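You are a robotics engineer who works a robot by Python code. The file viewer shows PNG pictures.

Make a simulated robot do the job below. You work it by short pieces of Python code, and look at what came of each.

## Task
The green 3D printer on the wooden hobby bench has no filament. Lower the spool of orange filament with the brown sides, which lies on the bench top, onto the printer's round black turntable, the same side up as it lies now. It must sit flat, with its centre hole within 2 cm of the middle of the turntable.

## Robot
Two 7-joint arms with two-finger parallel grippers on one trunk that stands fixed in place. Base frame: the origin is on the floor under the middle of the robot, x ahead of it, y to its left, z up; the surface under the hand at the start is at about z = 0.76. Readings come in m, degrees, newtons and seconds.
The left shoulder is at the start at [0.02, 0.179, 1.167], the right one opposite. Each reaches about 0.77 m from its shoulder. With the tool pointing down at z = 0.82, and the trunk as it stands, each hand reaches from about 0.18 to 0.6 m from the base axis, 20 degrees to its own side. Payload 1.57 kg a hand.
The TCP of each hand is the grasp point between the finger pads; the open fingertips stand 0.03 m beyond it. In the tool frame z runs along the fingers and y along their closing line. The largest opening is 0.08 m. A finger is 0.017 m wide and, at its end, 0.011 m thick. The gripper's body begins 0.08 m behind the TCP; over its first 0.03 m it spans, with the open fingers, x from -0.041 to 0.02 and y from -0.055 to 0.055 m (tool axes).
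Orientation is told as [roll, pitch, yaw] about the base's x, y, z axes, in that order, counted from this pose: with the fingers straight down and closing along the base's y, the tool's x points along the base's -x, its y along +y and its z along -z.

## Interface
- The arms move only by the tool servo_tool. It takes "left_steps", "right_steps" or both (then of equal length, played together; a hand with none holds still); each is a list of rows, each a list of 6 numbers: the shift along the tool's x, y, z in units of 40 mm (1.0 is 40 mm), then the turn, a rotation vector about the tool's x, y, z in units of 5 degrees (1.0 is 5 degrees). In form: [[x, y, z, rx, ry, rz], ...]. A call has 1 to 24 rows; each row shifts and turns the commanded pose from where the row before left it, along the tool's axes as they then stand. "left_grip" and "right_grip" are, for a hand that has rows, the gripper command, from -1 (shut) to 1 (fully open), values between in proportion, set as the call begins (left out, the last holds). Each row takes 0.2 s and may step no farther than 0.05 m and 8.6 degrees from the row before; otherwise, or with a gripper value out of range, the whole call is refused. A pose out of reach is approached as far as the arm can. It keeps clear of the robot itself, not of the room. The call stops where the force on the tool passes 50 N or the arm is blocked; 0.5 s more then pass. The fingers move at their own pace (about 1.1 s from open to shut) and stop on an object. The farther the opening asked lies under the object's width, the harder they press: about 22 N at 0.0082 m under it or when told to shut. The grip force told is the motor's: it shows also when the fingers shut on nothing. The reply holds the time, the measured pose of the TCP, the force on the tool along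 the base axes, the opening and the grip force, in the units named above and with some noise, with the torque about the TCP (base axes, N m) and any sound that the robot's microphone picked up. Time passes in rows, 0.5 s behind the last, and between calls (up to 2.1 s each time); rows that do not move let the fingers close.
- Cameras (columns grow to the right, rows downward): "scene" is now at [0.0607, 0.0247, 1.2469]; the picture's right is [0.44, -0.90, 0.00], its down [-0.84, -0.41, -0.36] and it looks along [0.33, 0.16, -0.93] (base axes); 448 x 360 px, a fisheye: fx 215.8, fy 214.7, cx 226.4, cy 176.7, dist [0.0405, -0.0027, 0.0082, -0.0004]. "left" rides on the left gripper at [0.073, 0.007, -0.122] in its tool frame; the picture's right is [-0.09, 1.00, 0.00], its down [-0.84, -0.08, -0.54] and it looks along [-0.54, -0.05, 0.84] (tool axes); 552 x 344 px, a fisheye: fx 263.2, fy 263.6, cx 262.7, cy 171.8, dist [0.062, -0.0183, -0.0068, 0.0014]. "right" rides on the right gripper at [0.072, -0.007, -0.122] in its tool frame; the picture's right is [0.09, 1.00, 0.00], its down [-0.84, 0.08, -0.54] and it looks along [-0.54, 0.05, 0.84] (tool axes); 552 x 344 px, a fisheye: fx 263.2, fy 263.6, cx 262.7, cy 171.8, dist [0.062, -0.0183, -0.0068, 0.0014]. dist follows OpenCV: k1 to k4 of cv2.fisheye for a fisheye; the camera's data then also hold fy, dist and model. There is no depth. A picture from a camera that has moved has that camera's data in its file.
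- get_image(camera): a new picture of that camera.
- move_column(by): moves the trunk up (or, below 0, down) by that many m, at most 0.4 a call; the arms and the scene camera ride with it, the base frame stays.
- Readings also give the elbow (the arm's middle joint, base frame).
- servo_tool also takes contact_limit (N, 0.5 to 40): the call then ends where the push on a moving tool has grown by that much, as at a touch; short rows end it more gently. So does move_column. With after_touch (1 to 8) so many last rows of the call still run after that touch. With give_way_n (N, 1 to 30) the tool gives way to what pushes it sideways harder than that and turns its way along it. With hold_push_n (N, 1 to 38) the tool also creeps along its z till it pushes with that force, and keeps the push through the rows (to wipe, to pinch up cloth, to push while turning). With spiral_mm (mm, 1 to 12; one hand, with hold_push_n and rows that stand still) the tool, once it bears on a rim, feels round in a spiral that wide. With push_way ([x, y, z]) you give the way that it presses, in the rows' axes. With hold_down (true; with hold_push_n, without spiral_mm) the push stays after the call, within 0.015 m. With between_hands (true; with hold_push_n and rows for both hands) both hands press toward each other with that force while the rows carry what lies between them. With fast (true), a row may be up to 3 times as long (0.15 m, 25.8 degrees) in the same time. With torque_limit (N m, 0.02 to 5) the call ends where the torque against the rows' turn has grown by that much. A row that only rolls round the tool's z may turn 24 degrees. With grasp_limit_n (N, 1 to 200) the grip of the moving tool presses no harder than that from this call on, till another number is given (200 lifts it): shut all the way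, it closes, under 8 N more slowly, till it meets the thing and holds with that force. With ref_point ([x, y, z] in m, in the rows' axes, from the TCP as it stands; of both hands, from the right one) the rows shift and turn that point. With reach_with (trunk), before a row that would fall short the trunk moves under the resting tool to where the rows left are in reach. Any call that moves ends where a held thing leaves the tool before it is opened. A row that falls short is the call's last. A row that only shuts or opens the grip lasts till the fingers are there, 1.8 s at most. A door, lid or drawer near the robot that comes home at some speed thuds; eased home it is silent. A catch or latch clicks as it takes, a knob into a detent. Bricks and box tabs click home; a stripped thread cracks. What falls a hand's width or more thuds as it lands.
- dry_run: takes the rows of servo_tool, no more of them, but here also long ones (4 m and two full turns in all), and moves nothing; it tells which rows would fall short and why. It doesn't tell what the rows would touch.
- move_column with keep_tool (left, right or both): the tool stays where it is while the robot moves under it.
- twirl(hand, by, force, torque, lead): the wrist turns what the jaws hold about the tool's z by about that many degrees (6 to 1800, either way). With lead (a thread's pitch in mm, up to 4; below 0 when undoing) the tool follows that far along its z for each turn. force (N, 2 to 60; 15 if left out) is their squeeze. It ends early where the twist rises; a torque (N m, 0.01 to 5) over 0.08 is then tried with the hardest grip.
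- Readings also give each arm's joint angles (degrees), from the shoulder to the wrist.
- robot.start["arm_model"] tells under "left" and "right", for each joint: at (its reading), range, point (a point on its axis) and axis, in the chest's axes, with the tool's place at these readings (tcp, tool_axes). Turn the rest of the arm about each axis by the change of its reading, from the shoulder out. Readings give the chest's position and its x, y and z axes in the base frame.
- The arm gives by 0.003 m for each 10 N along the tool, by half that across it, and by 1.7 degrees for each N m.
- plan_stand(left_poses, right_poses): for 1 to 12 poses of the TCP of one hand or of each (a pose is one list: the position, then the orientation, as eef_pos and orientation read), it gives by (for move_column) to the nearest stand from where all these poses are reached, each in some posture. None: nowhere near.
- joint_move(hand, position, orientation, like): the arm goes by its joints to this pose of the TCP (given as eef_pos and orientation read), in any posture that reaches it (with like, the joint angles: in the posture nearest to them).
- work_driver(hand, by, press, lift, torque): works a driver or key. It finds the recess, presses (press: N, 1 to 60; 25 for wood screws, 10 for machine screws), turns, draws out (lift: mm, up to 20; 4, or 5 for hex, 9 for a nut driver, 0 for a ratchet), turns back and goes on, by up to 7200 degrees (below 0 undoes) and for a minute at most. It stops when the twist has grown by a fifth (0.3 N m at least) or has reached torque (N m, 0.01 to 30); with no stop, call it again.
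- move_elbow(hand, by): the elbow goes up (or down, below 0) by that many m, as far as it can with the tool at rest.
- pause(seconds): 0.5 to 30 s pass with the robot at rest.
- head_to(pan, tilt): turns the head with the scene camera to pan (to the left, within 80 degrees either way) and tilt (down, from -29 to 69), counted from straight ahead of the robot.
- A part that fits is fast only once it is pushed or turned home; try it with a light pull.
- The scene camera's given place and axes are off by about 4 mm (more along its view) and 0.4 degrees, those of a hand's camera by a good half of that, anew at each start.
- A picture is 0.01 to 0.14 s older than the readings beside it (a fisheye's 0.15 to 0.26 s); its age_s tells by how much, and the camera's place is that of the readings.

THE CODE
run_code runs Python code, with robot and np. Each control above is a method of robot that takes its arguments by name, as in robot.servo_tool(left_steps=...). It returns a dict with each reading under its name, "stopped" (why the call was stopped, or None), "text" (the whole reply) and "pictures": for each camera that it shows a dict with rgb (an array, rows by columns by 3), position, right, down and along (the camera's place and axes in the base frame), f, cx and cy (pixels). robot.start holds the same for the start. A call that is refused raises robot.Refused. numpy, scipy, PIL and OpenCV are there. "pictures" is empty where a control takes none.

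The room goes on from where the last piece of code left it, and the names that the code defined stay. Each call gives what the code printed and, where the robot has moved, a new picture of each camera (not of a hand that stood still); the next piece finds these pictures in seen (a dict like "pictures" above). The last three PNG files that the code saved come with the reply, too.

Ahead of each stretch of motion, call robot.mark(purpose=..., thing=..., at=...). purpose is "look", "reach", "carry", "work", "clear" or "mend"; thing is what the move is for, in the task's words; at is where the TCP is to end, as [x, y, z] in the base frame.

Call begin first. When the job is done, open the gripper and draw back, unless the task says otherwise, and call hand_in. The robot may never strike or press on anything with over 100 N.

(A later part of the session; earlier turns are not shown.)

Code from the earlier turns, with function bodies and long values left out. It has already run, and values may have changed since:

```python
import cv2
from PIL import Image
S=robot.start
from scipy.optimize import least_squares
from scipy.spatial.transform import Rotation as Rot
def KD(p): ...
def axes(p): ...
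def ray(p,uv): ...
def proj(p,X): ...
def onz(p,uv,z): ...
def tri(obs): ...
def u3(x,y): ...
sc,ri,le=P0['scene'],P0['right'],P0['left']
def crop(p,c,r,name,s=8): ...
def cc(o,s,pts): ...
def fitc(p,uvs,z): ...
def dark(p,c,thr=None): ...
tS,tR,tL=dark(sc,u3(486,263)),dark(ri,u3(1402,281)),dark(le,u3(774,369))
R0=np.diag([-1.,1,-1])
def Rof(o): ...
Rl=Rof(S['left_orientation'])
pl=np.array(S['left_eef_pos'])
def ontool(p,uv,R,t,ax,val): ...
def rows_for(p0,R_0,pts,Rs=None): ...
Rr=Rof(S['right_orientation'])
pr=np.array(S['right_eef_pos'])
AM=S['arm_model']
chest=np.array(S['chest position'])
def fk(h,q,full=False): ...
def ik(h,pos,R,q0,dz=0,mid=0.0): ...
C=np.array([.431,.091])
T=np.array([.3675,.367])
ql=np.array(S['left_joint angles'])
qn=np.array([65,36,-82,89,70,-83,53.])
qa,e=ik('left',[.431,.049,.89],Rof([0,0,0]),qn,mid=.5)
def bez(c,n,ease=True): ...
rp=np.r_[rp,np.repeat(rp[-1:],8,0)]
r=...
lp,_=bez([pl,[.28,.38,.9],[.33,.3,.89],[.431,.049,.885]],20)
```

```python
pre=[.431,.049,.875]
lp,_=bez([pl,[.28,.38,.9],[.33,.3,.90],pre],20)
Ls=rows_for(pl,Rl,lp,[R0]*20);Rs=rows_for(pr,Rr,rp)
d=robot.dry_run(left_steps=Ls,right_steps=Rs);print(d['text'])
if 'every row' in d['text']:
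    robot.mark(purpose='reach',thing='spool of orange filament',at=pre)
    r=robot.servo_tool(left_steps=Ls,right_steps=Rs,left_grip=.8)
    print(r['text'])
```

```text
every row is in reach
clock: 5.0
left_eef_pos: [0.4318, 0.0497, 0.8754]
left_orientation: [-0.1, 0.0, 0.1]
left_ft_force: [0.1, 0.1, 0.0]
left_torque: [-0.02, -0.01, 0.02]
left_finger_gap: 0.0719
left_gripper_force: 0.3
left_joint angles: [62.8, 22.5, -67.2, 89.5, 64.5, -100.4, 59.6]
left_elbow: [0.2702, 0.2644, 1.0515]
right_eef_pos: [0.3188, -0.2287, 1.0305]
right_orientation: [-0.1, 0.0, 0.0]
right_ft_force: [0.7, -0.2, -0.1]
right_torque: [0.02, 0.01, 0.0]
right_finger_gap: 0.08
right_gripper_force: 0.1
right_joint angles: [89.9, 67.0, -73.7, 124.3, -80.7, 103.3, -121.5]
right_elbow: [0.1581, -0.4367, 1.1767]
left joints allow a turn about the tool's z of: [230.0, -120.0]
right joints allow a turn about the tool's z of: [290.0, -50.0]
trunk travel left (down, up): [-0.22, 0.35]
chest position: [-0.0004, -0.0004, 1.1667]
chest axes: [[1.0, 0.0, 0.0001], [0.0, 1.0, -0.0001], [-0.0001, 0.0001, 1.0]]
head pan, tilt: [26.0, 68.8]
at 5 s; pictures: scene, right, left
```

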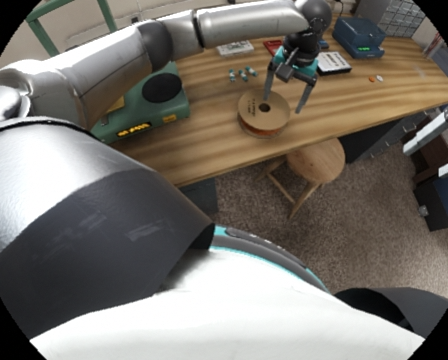

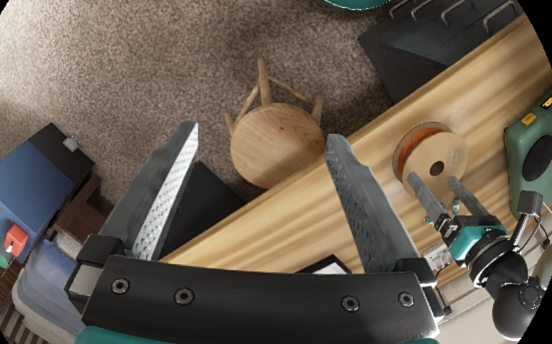

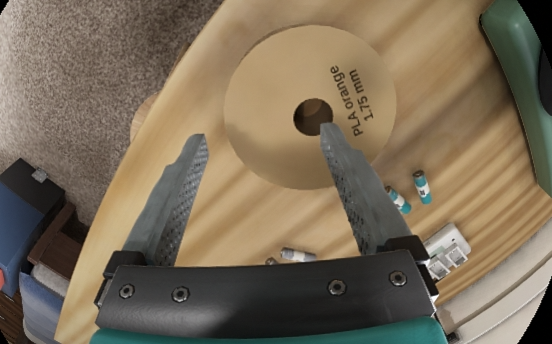

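```python
L1=robot.get_image(camera='left')['pictures']['left']
g=cv2.GaussianBlur(L1['rgb'].astype(float),(0,0),.6)
m=(g[...,0]<110).astype(np.uint8);mm=np.zeros_like(m);mm[92:142,288:338]=m[92:142,288:338]
cs,_=cv2.findContours(mm,cv2.RETR_EXTERNAL,cv2.CHAIN_APPROX_NONE);k=max(cs,key=len)[:,0,:].astype(float)
k=k[~((k[:,0]>316)&(k[:,1]>119))]
for z in (.805,.81,.815): print(z,fitc(L1,k,z))
def circ(c,r,z,n=90):
    a=np.linspace(0,2*np.pi,n);return np.c_[c[0]+r*np.cos(a),c[1]+r*np.sin(a),np.full(n,z)]
def over(p,sets,box,name,s=5):
    im=np.array(Image.fromarray(p['rgb']).crop(box).resize(((box[2]-box[0])*s,(box[3]-box[1])*s),Image.BICUBIC))
    for X,col in sets:
        for u in proj(p,X): cv2.circle(im,(int((u[0]+.5-box[0])*s),int((u[1]+.5-box[1])*s)),2,col,-1)
    Image.fromarray(im).save(name)
h=fitc(L1,k,.81)[0]
p1=np.array(r['left_eef_pos']);R1=Rof(r['left_orientation'])
tips=np.array([p1+R1@[x,sg*y,z] for x in(-.0085,.0085) for y in (.036,.047) for sg in (1,-1) for z in (.03,0)])
over(L1,[(circ(h,.016,.81,24),(255,0,0)),(circ(h,.07,.81),(255,0,0)),(circ(h,.07,.762),(0,0,255)),(tips,(0,255,0))],(160,10,410,210),'a.png')
print(tri([(L1,proj(L1,[h[0],h[1],.81])[0]),(le,u3(368,501))]))
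```

```text
0.805 (array([0.4335, 0.0886, 0.0152]), 0.0005)
0.81 (array([0.4315, 0.0877, 0.0148]), 0.0005)
0.815 (array([0.4295, 0.0869, 0.0144]), 0.0005)
(array([0.43330127, 0.088407  , 0.80613192]), [array([0.1, 0.3]), array([-0. , -0.2])])
at 5 s; pictures: a.png
```

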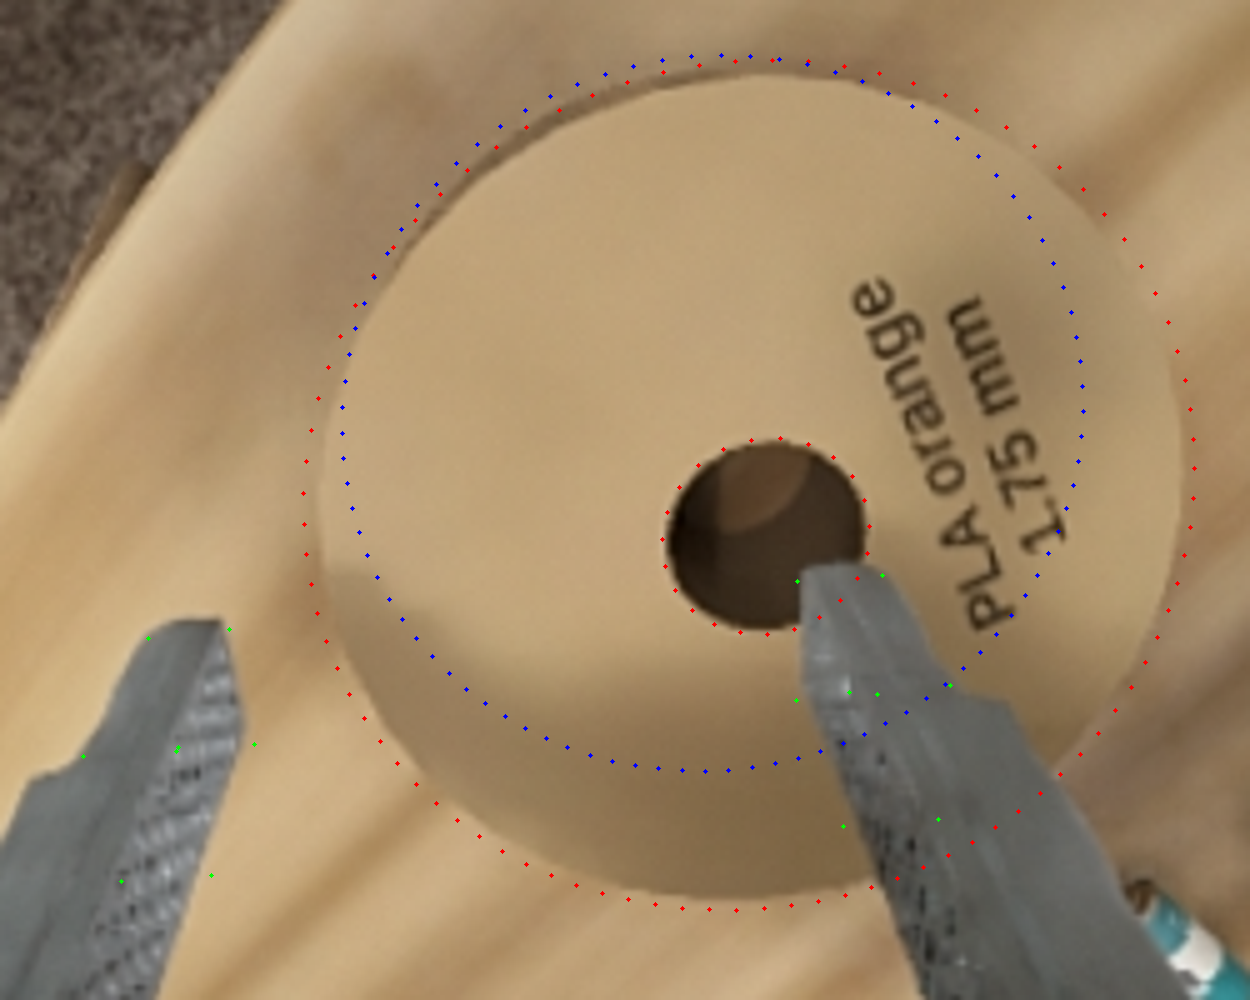

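```python
def cur(r): return np.array(r['left_eef_pos']),Rof(r['left_orientation'])
def brief(r): print({k:r[k] for k in r if k.startswith('left') or k in('stopped','clock') or 'sound' in k})
G=[.4336,.047,.802]
p,R=cur(r);lp,_=bez([p,[G[0],G[1],.86],[G[0],G[1],.84],G],10,ease=False)
robot.mark(purpose='reach',thing='spool of orange filament',at=G)
r=robot.servo_tool(left_steps=rows_for(p,R,lp,[R0]*10),contact_limit=6);brief(r)
```

```text
{'stopped': None, 'clock': 8.4, 'left_eef_pos': [0.4335, 0.0467, 0.8009], 'left_orientation': [-0.2, 0.0, 0.1], 'left_ft_force': [-0.1, -0.7, 0.3], 'left_torque': [-0.03, 0.01, -0.01], 'left_finger_gap': 0.0719, 'left_gripper_force': 0.1, 'left_joint angles': [56.6, 20.4, -70.5, 82.0, 58.3, -91.3, 55.8], 'left_elbow': [0.2613, 0.2553, 1.0202], "left joints allow a turn about the tool's z of": [230.0, -150.0]}
at 8 s; pictures: scene, left
```

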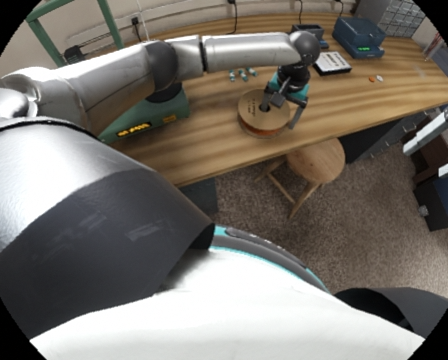

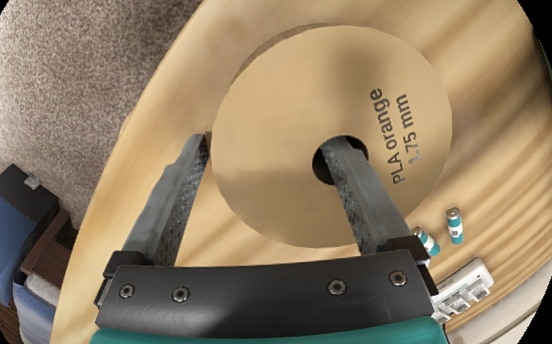

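```python
L2=seen['left']
r=robot.servo_tool(left_steps=[[0]*6],left_grip=-1);brief(r)
L3=robot.get_image(camera='left')['pictures']['left']
c0=[.4335,.0885]
over(L3,[(circ(c0,.016,.805,24),(255,0,0)),(circ(c0,.07,.805),(255,0,0)),(circ(c0,.07,.762),(0,0,255))],(160,0,480,270),'a.png',4)
```

```text
{'stopped': None, 'clock': 9.5, 'left_eef_pos': [0.4334, 0.0467, 0.8005], 'left_orientation': [0.3, 0.2, 0.0], 'left_ft_force': [-1.4, 1.0, 0.8], 'left_mean force': [0.02, 0.01, 0.08], 'left_torque': [-0.19, 0.03, -0.03], 'left_finger_gap': 0.0554, 'left_gripper_force': 22.2, 'left_joint angles': [56.6, 20.2, -70.6, 81.8, 58.3, -91.5, 55.8], 'left_elbow': [0.2622, 0.2561, 1.0195], "left joints allow a turn about the tool's z of": [230.0, -150.0]}
at 10 s; pictures: scene, left, a.png
```

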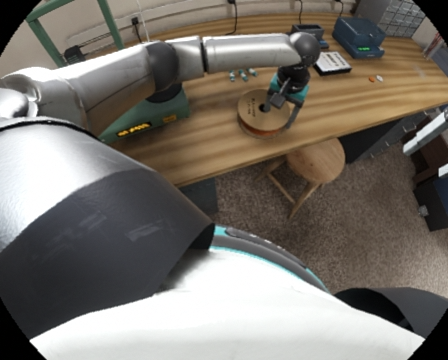

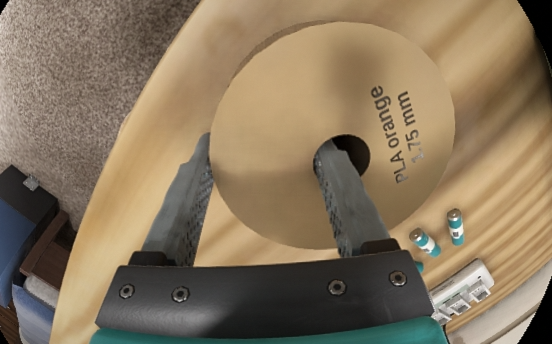

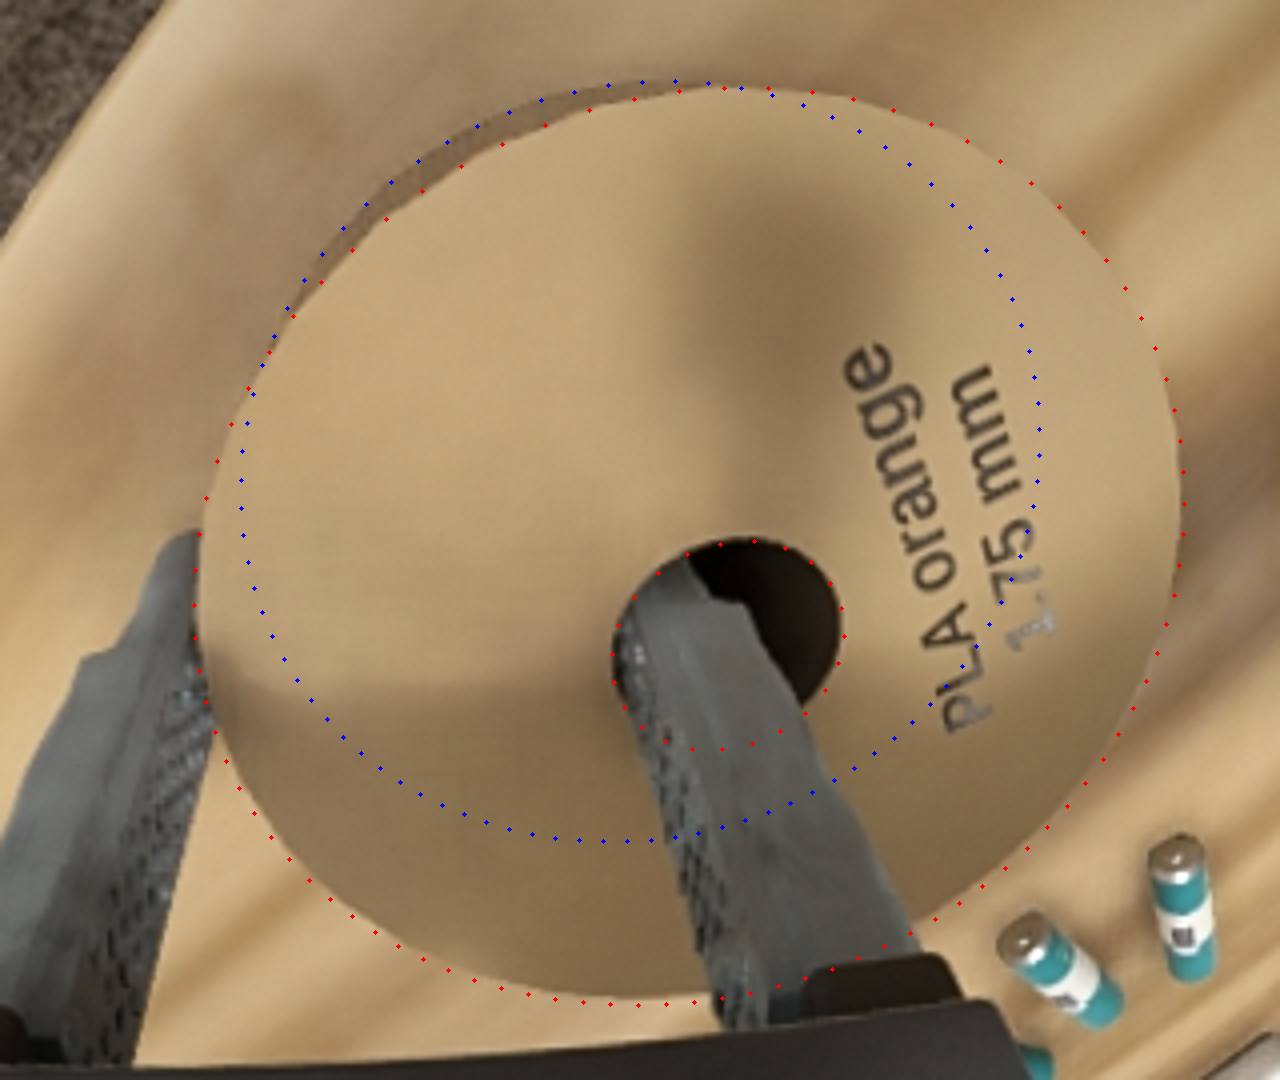

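```python
pg,Rg=cur(r)
up=[.430,.062,.885]
lp,_=bez([pg,[pg[0],pg[1],.86],up],8)
robot.mark(purpose='carry',thing='spool of orange filament',at=[.368,.325,.868])
r=robot.servo_tool(left_steps=rows_for(pg,R0,lp));brief(r)
L4=robot.get_image(camera='left')['pictures']['left']
p,R=cur(r)
def held(X,p,R): return (X-pg)@Rg@R.T+p
over(L4,[(held(circ(c0,.016,.805,24),p,R),(255,0,0)),(held(circ(c0,.07,.805),p,R),(255,0,0)),(held(circ(c0,.07,.762),p,R),(0,0,255))],(160,0,480,270),'a.png',4)
```

```text
{'stopped': None, 'clock': 11.6, 'left_eef_pos': [0.4308, 0.062, 0.8855], 'left_orientation': [-0.1, 0.1, 0.0], 'left_ft_force': [0.2, 1.1, -3.2], 'left_torque': [-0.13, 0.0, 0.01], 'left_finger_gap': 0.0554, 'left_gripper_force': 22.2, 'left_joint angles': [63.4, 24.6, -66.0, 91.2, 65.7, -101.6, 59.0], 'left_elbow': [0.2719, 0.2789, 1.0558], "left joints allow a turn about the tool's z of": [230.0, -120.0]}
at 12 s; pictures: scene, left, a.png
```

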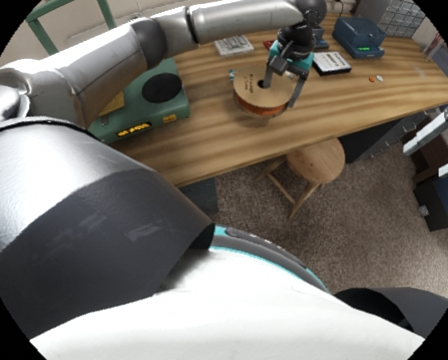

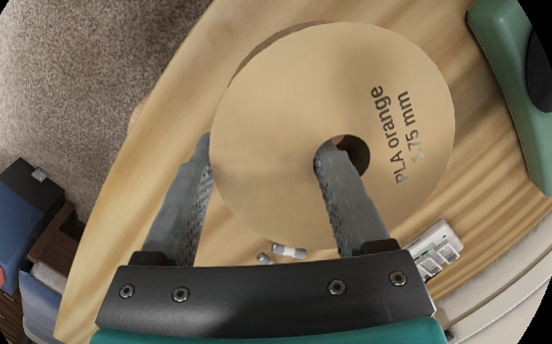

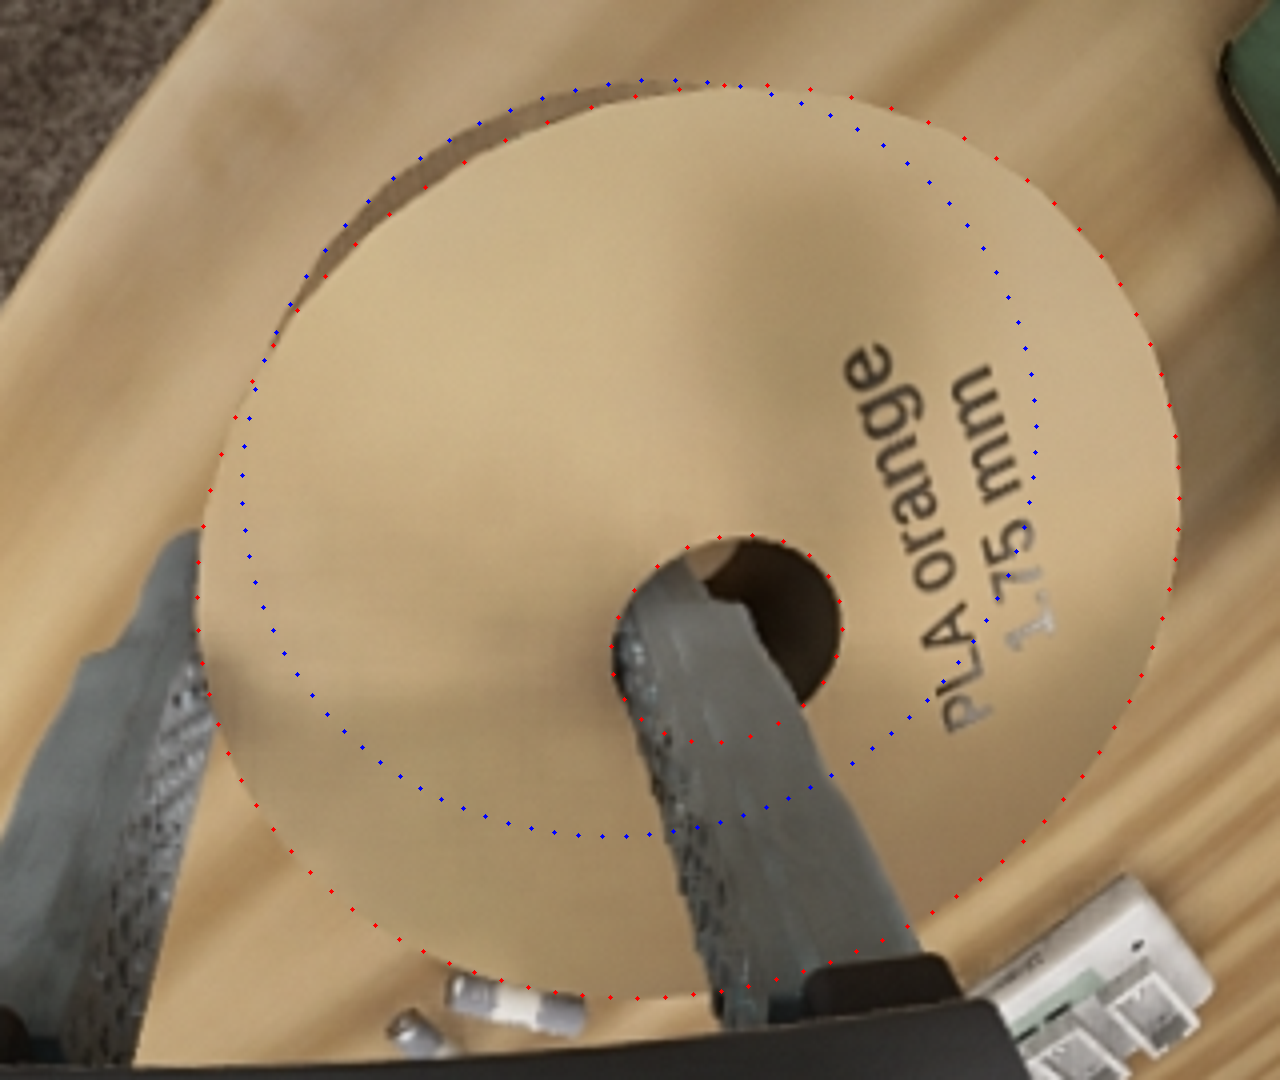

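```python
ab=[.368,.325,.888]
lp,_=bez([up,[.42,.11,.925],[.372,.31,.93],ab],14)
st=rows_for(up,R0,lp)
d=robot.dry_run(left_steps=st+[[0,0,.7,0,0,0]]);print(d['text'])
if 'every row' in d['text']:
    robot.mark(purpose='carry',thing='spool of orange filament',at=[.368,.325,.868])
    r=robot.servo_tool(left_steps=st);brief(r)
    L5=robot.get_image(camera='left')['pictures']['left'];S5=robot.get_image(camera='scene')['pictures']['scene']
    p,R=cur(r)
    over(S5,[(held(circ(c0,.07,.805),p,R),(255,0,0)),(circ([.368,.367],.056,.827),(0,255,0))],(70,10,250,160),'a.png',6)
```

```text
every row is in reach
{'stopped': None, 'clock': 14.8, 'left_eef_pos': [0.3686, 0.3249, 0.8897], 'left_orientation': [0.4, -0.2, 0.0], 'left_ft_force': [-0.3, 0.5, -2.8], 'left_torque': [-0.15, 0.0, 0.01], 'left_finger_gap': 0.0554, 'left_gripper_force': 21.5, 'left_joint angles': [54.6, 70.4, -59.8, 106.0, 77.8, -89.7, 32.6], 'left_elbow': [0.1286, 0.4461, 1.108], "left joints allow a turn about the tool's z of": [200.0, -140.0]}
at 15 s; pictures: scene, left, a.png
```

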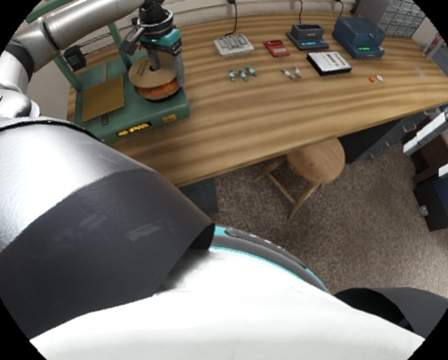

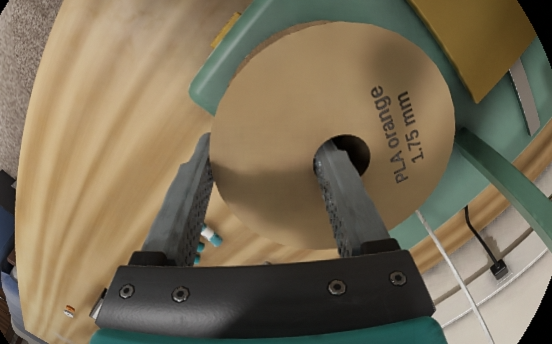

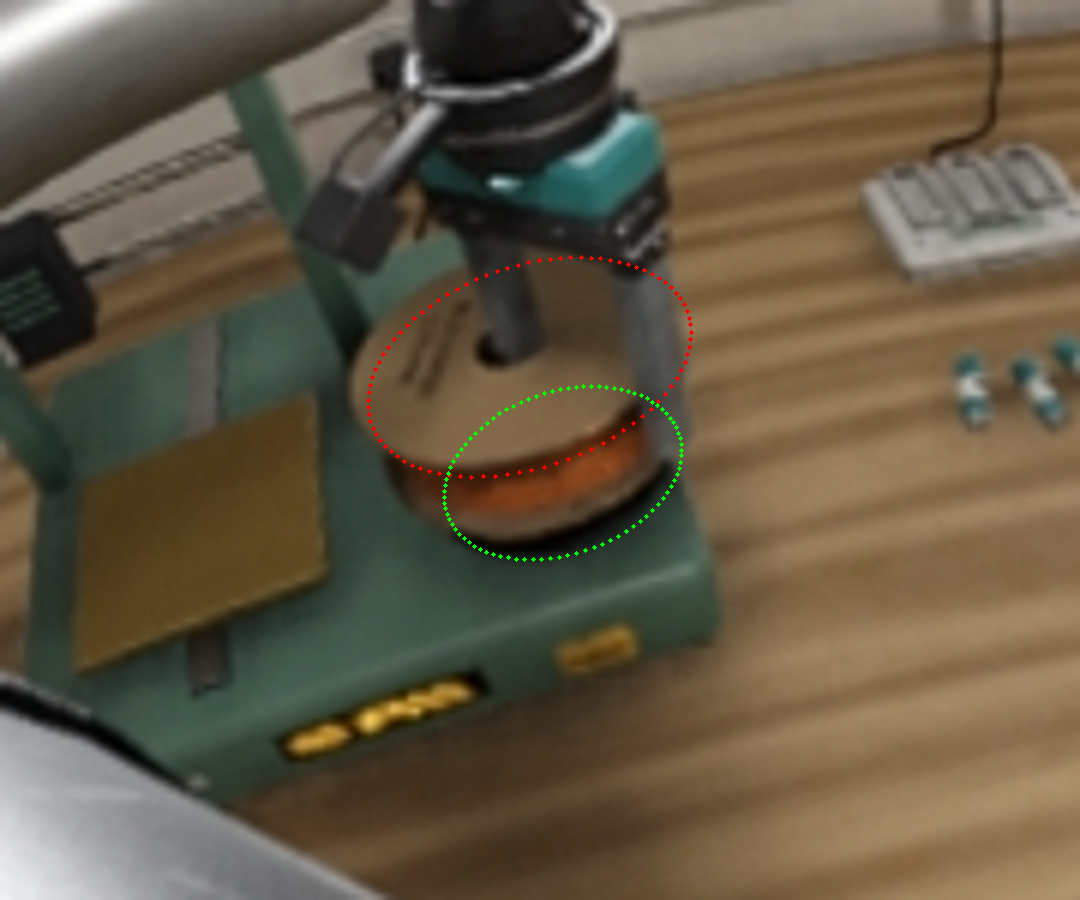

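```python
robot.mark(purpose='carry',thing='spool of orange filament',at=[.368,.325,.868])
r=robot.servo_tool(left_steps=[[0,0,.11,0,0,0]]*3+[[0,0,.05,0,0,0]]*10,contact_limit=3.5);brief(r);print(r['text'][:300])
```

```text
{'stopped': "stopped in row 10 (left hand): the force on the tool changed by as much as was asked; the commanded pose now lies on the row's line, as far along as the tool got", 'clock': 17.3, 'left_eef_pos': [0.3684, 0.3249, 0.8668], 'left_orientation': [0.4, -0.1, 0.0], 'left_ft_force': [0.0, 0.0, -3.6], 'left_torque': [-0.17, 0.02, 0.02], 'left_finger_gap': 0.0554, 'left_gripper_force': 21.6, 'left_joint angles': [52.0, 69.5, -60.9, 104.7, 75.8, -86.6, 32.3], 'left_elbow': [0.1276, 0.4422, 1.102], "left joints allow a turn about the tool's z of": [200.0, -140.0]}
clock: 17.3
left_eef_pos: [0.3684, 0.3249, 0.8668]
left_orientation: [0.4, -0.1, 0.0]
left_ft_force: [0.0, 0.0, -3.6]
left_torque: [-0.17, 0.02, 0.02]
left_finger_gap: 0.0554
left_gripper_force: 21.6
left_joint angles: [52.0, 69.5, -60.9, 104.7, 75.8, -86.6, 32.3]
left_elbow: [0.1276, 0.4422, 1.102]
at 17 s; pictures: scene, left
```

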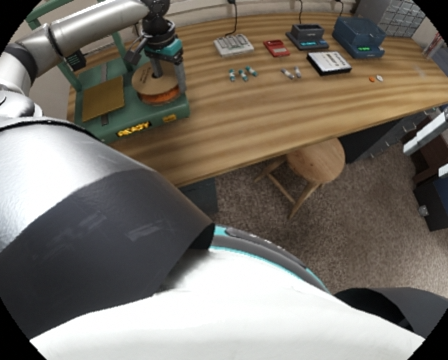

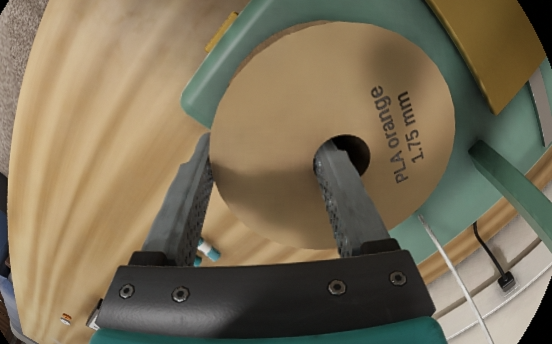

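```python
r=robot.servo_tool(left_steps=[[0,0,.025,0,0,0]]*2);brief(r)
```

```text
{'stopped': None, 'clock': 17.9, 'left_eef_pos': [0.3689, 0.3247, 0.8644], 'left_orientation': [0.3, 0.0, -0.1], 'left_ft_force': [-0.3, 1.6, 2.2], 'left_torque': [-0.14, 0.14, 0.02], 'left_finger_gap': 0.0554, 'left_gripper_force': 21.7, 'left_joint angles': [52.0, 69.4, -60.8, 104.3, 75.9, -86.6, 32.0], 'left_elbow': [0.1276, 0.4422, 1.102], "left joints allow a turn about the tool's z of": [200.0, -140.0]}
at 18 s; pictures: scene
```

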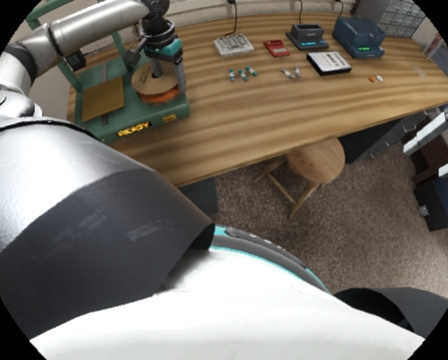

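```python
out=[.335,.30,1.0]
robot.mark(purpose='clear',thing='spool of orange filament',at=out)
r=robot.servo_tool(left_steps=[[0]*6],left_grip=.8);brief(r)
if r['left_finger_gap']>.068 and np.linalg.norm(r['left_ft_force'])<3:
    p,R=cur(r)
    l1=np.array([p+[0,0,z] for z in (.005,.014,.026,.040,.055)])
    l2,_=bez([l1[-1],l1[-1]+[0,0,.045],out],5,ease=False)
    r=robot.servo_tool(left_steps=rows_for(p,R0,np.r_[l1,l2]));brief(r)
    L6=robot.get_image(camera='left')['pictures']['left'];S6=robot.get_image(camera='scene')['pictures']['scene']
    over(L6,[(circ([.368,.367],.016,.869,24),(255,0,0)),(circ([.368,.367],.07,.869),(255,0,0)),(circ([.368,.367],.056,.825),(0,255,0))],(200,20,480,240),'a.png',4)
    im=np.array(Image.fromarray(S6['rgb']).crop((90,30,220,150)).resize((1040,960),Image.BICUBIC))
    for u in tS: cv2.circle(im,(int((u[0]+.5-90)*8),int((u[1]+.5-30)*8)),2,(0,255,0),-1)
    Image.fromarray(im).save('b.png')
```

```text
{'stopped': None, 'clock': 18.9, 'left_eef_pos': [0.3687, 0.3246, 0.8645], 'left_orientation': [0.3, -0.1, -0.1], 'left_ft_force': [0.2, -0.5, 0.0], 'left_mean force': [0.3, 0.04, -0.54], 'left_torque': [-0.05, -0.01, -0.03], 'left_finger_gap': 0.0715, 'left_gripper_force': 0.2, 'left_joint angles': [51.9, 69.5, -60.8, 104.5, 75.9, -86.6, 32.1], 'left_elbow': [0.1276, 0.4422, 1.102], "left joints allow a turn about the tool's z of": [200.0, -140.0]}
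{'stopped': None, 'clock': 21.3, 'left_eef_pos': [0.334, 0.2999, 0.9992], 'left_orientation': [0.4, -0.1, 0.0], 'left_ft_force': [-0.6, 0.6, 0.8], 'left_torque': [0.02, 0.0, -0.03], 'left_finger_gap': 0.0715, 'left_gripper_force': 0.0, 'left_joint angles': [64.4, 73.3, -51.1, 117.8, 89.8, -106.0, 41.9], 'left_elbow': [0.1198, 0.4506, 1.1392], "left joints allow a turn about the tool's z of": [210.0, -130.0]}
at 21 s; pictures: scene, left, a.png, b.png
```

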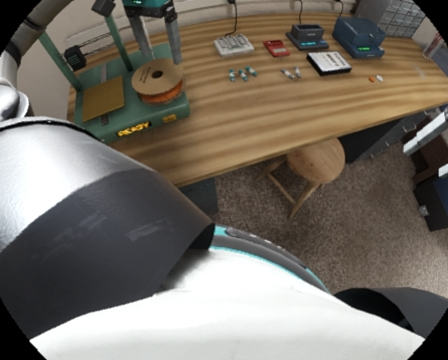

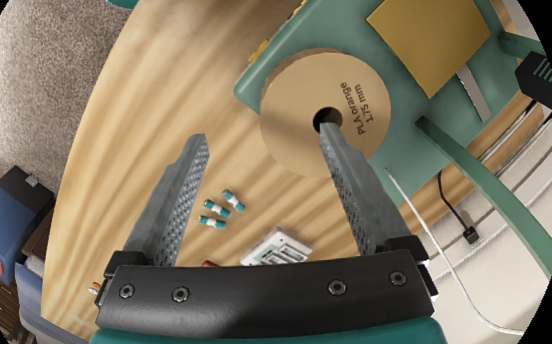

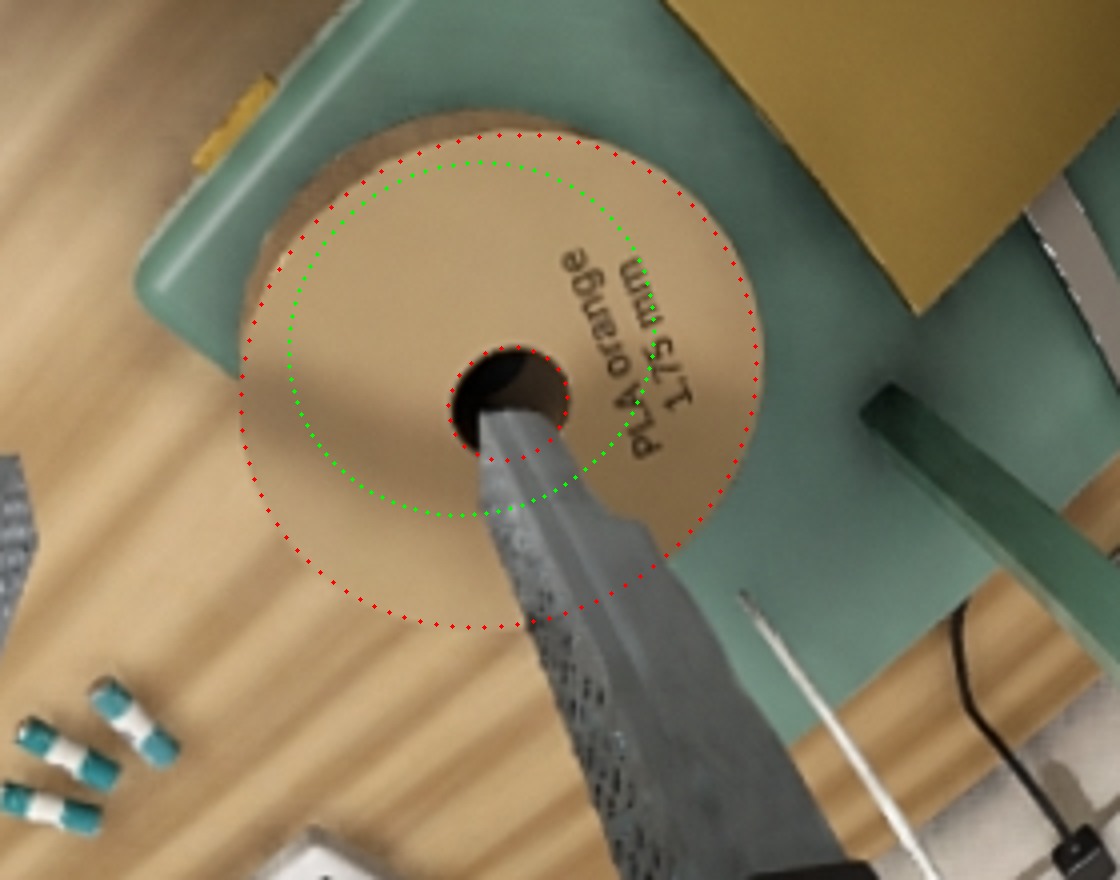

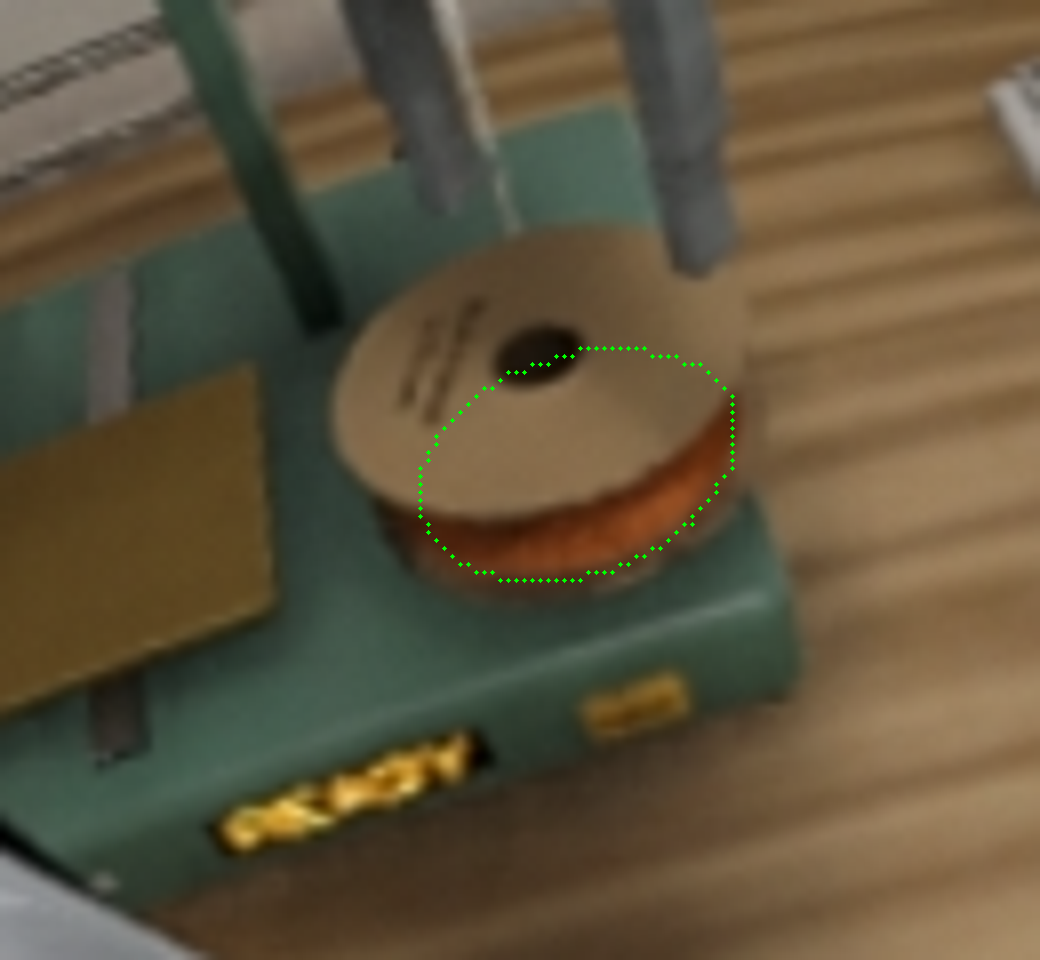

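Request:
hand_in()

```text
Handed in.
```

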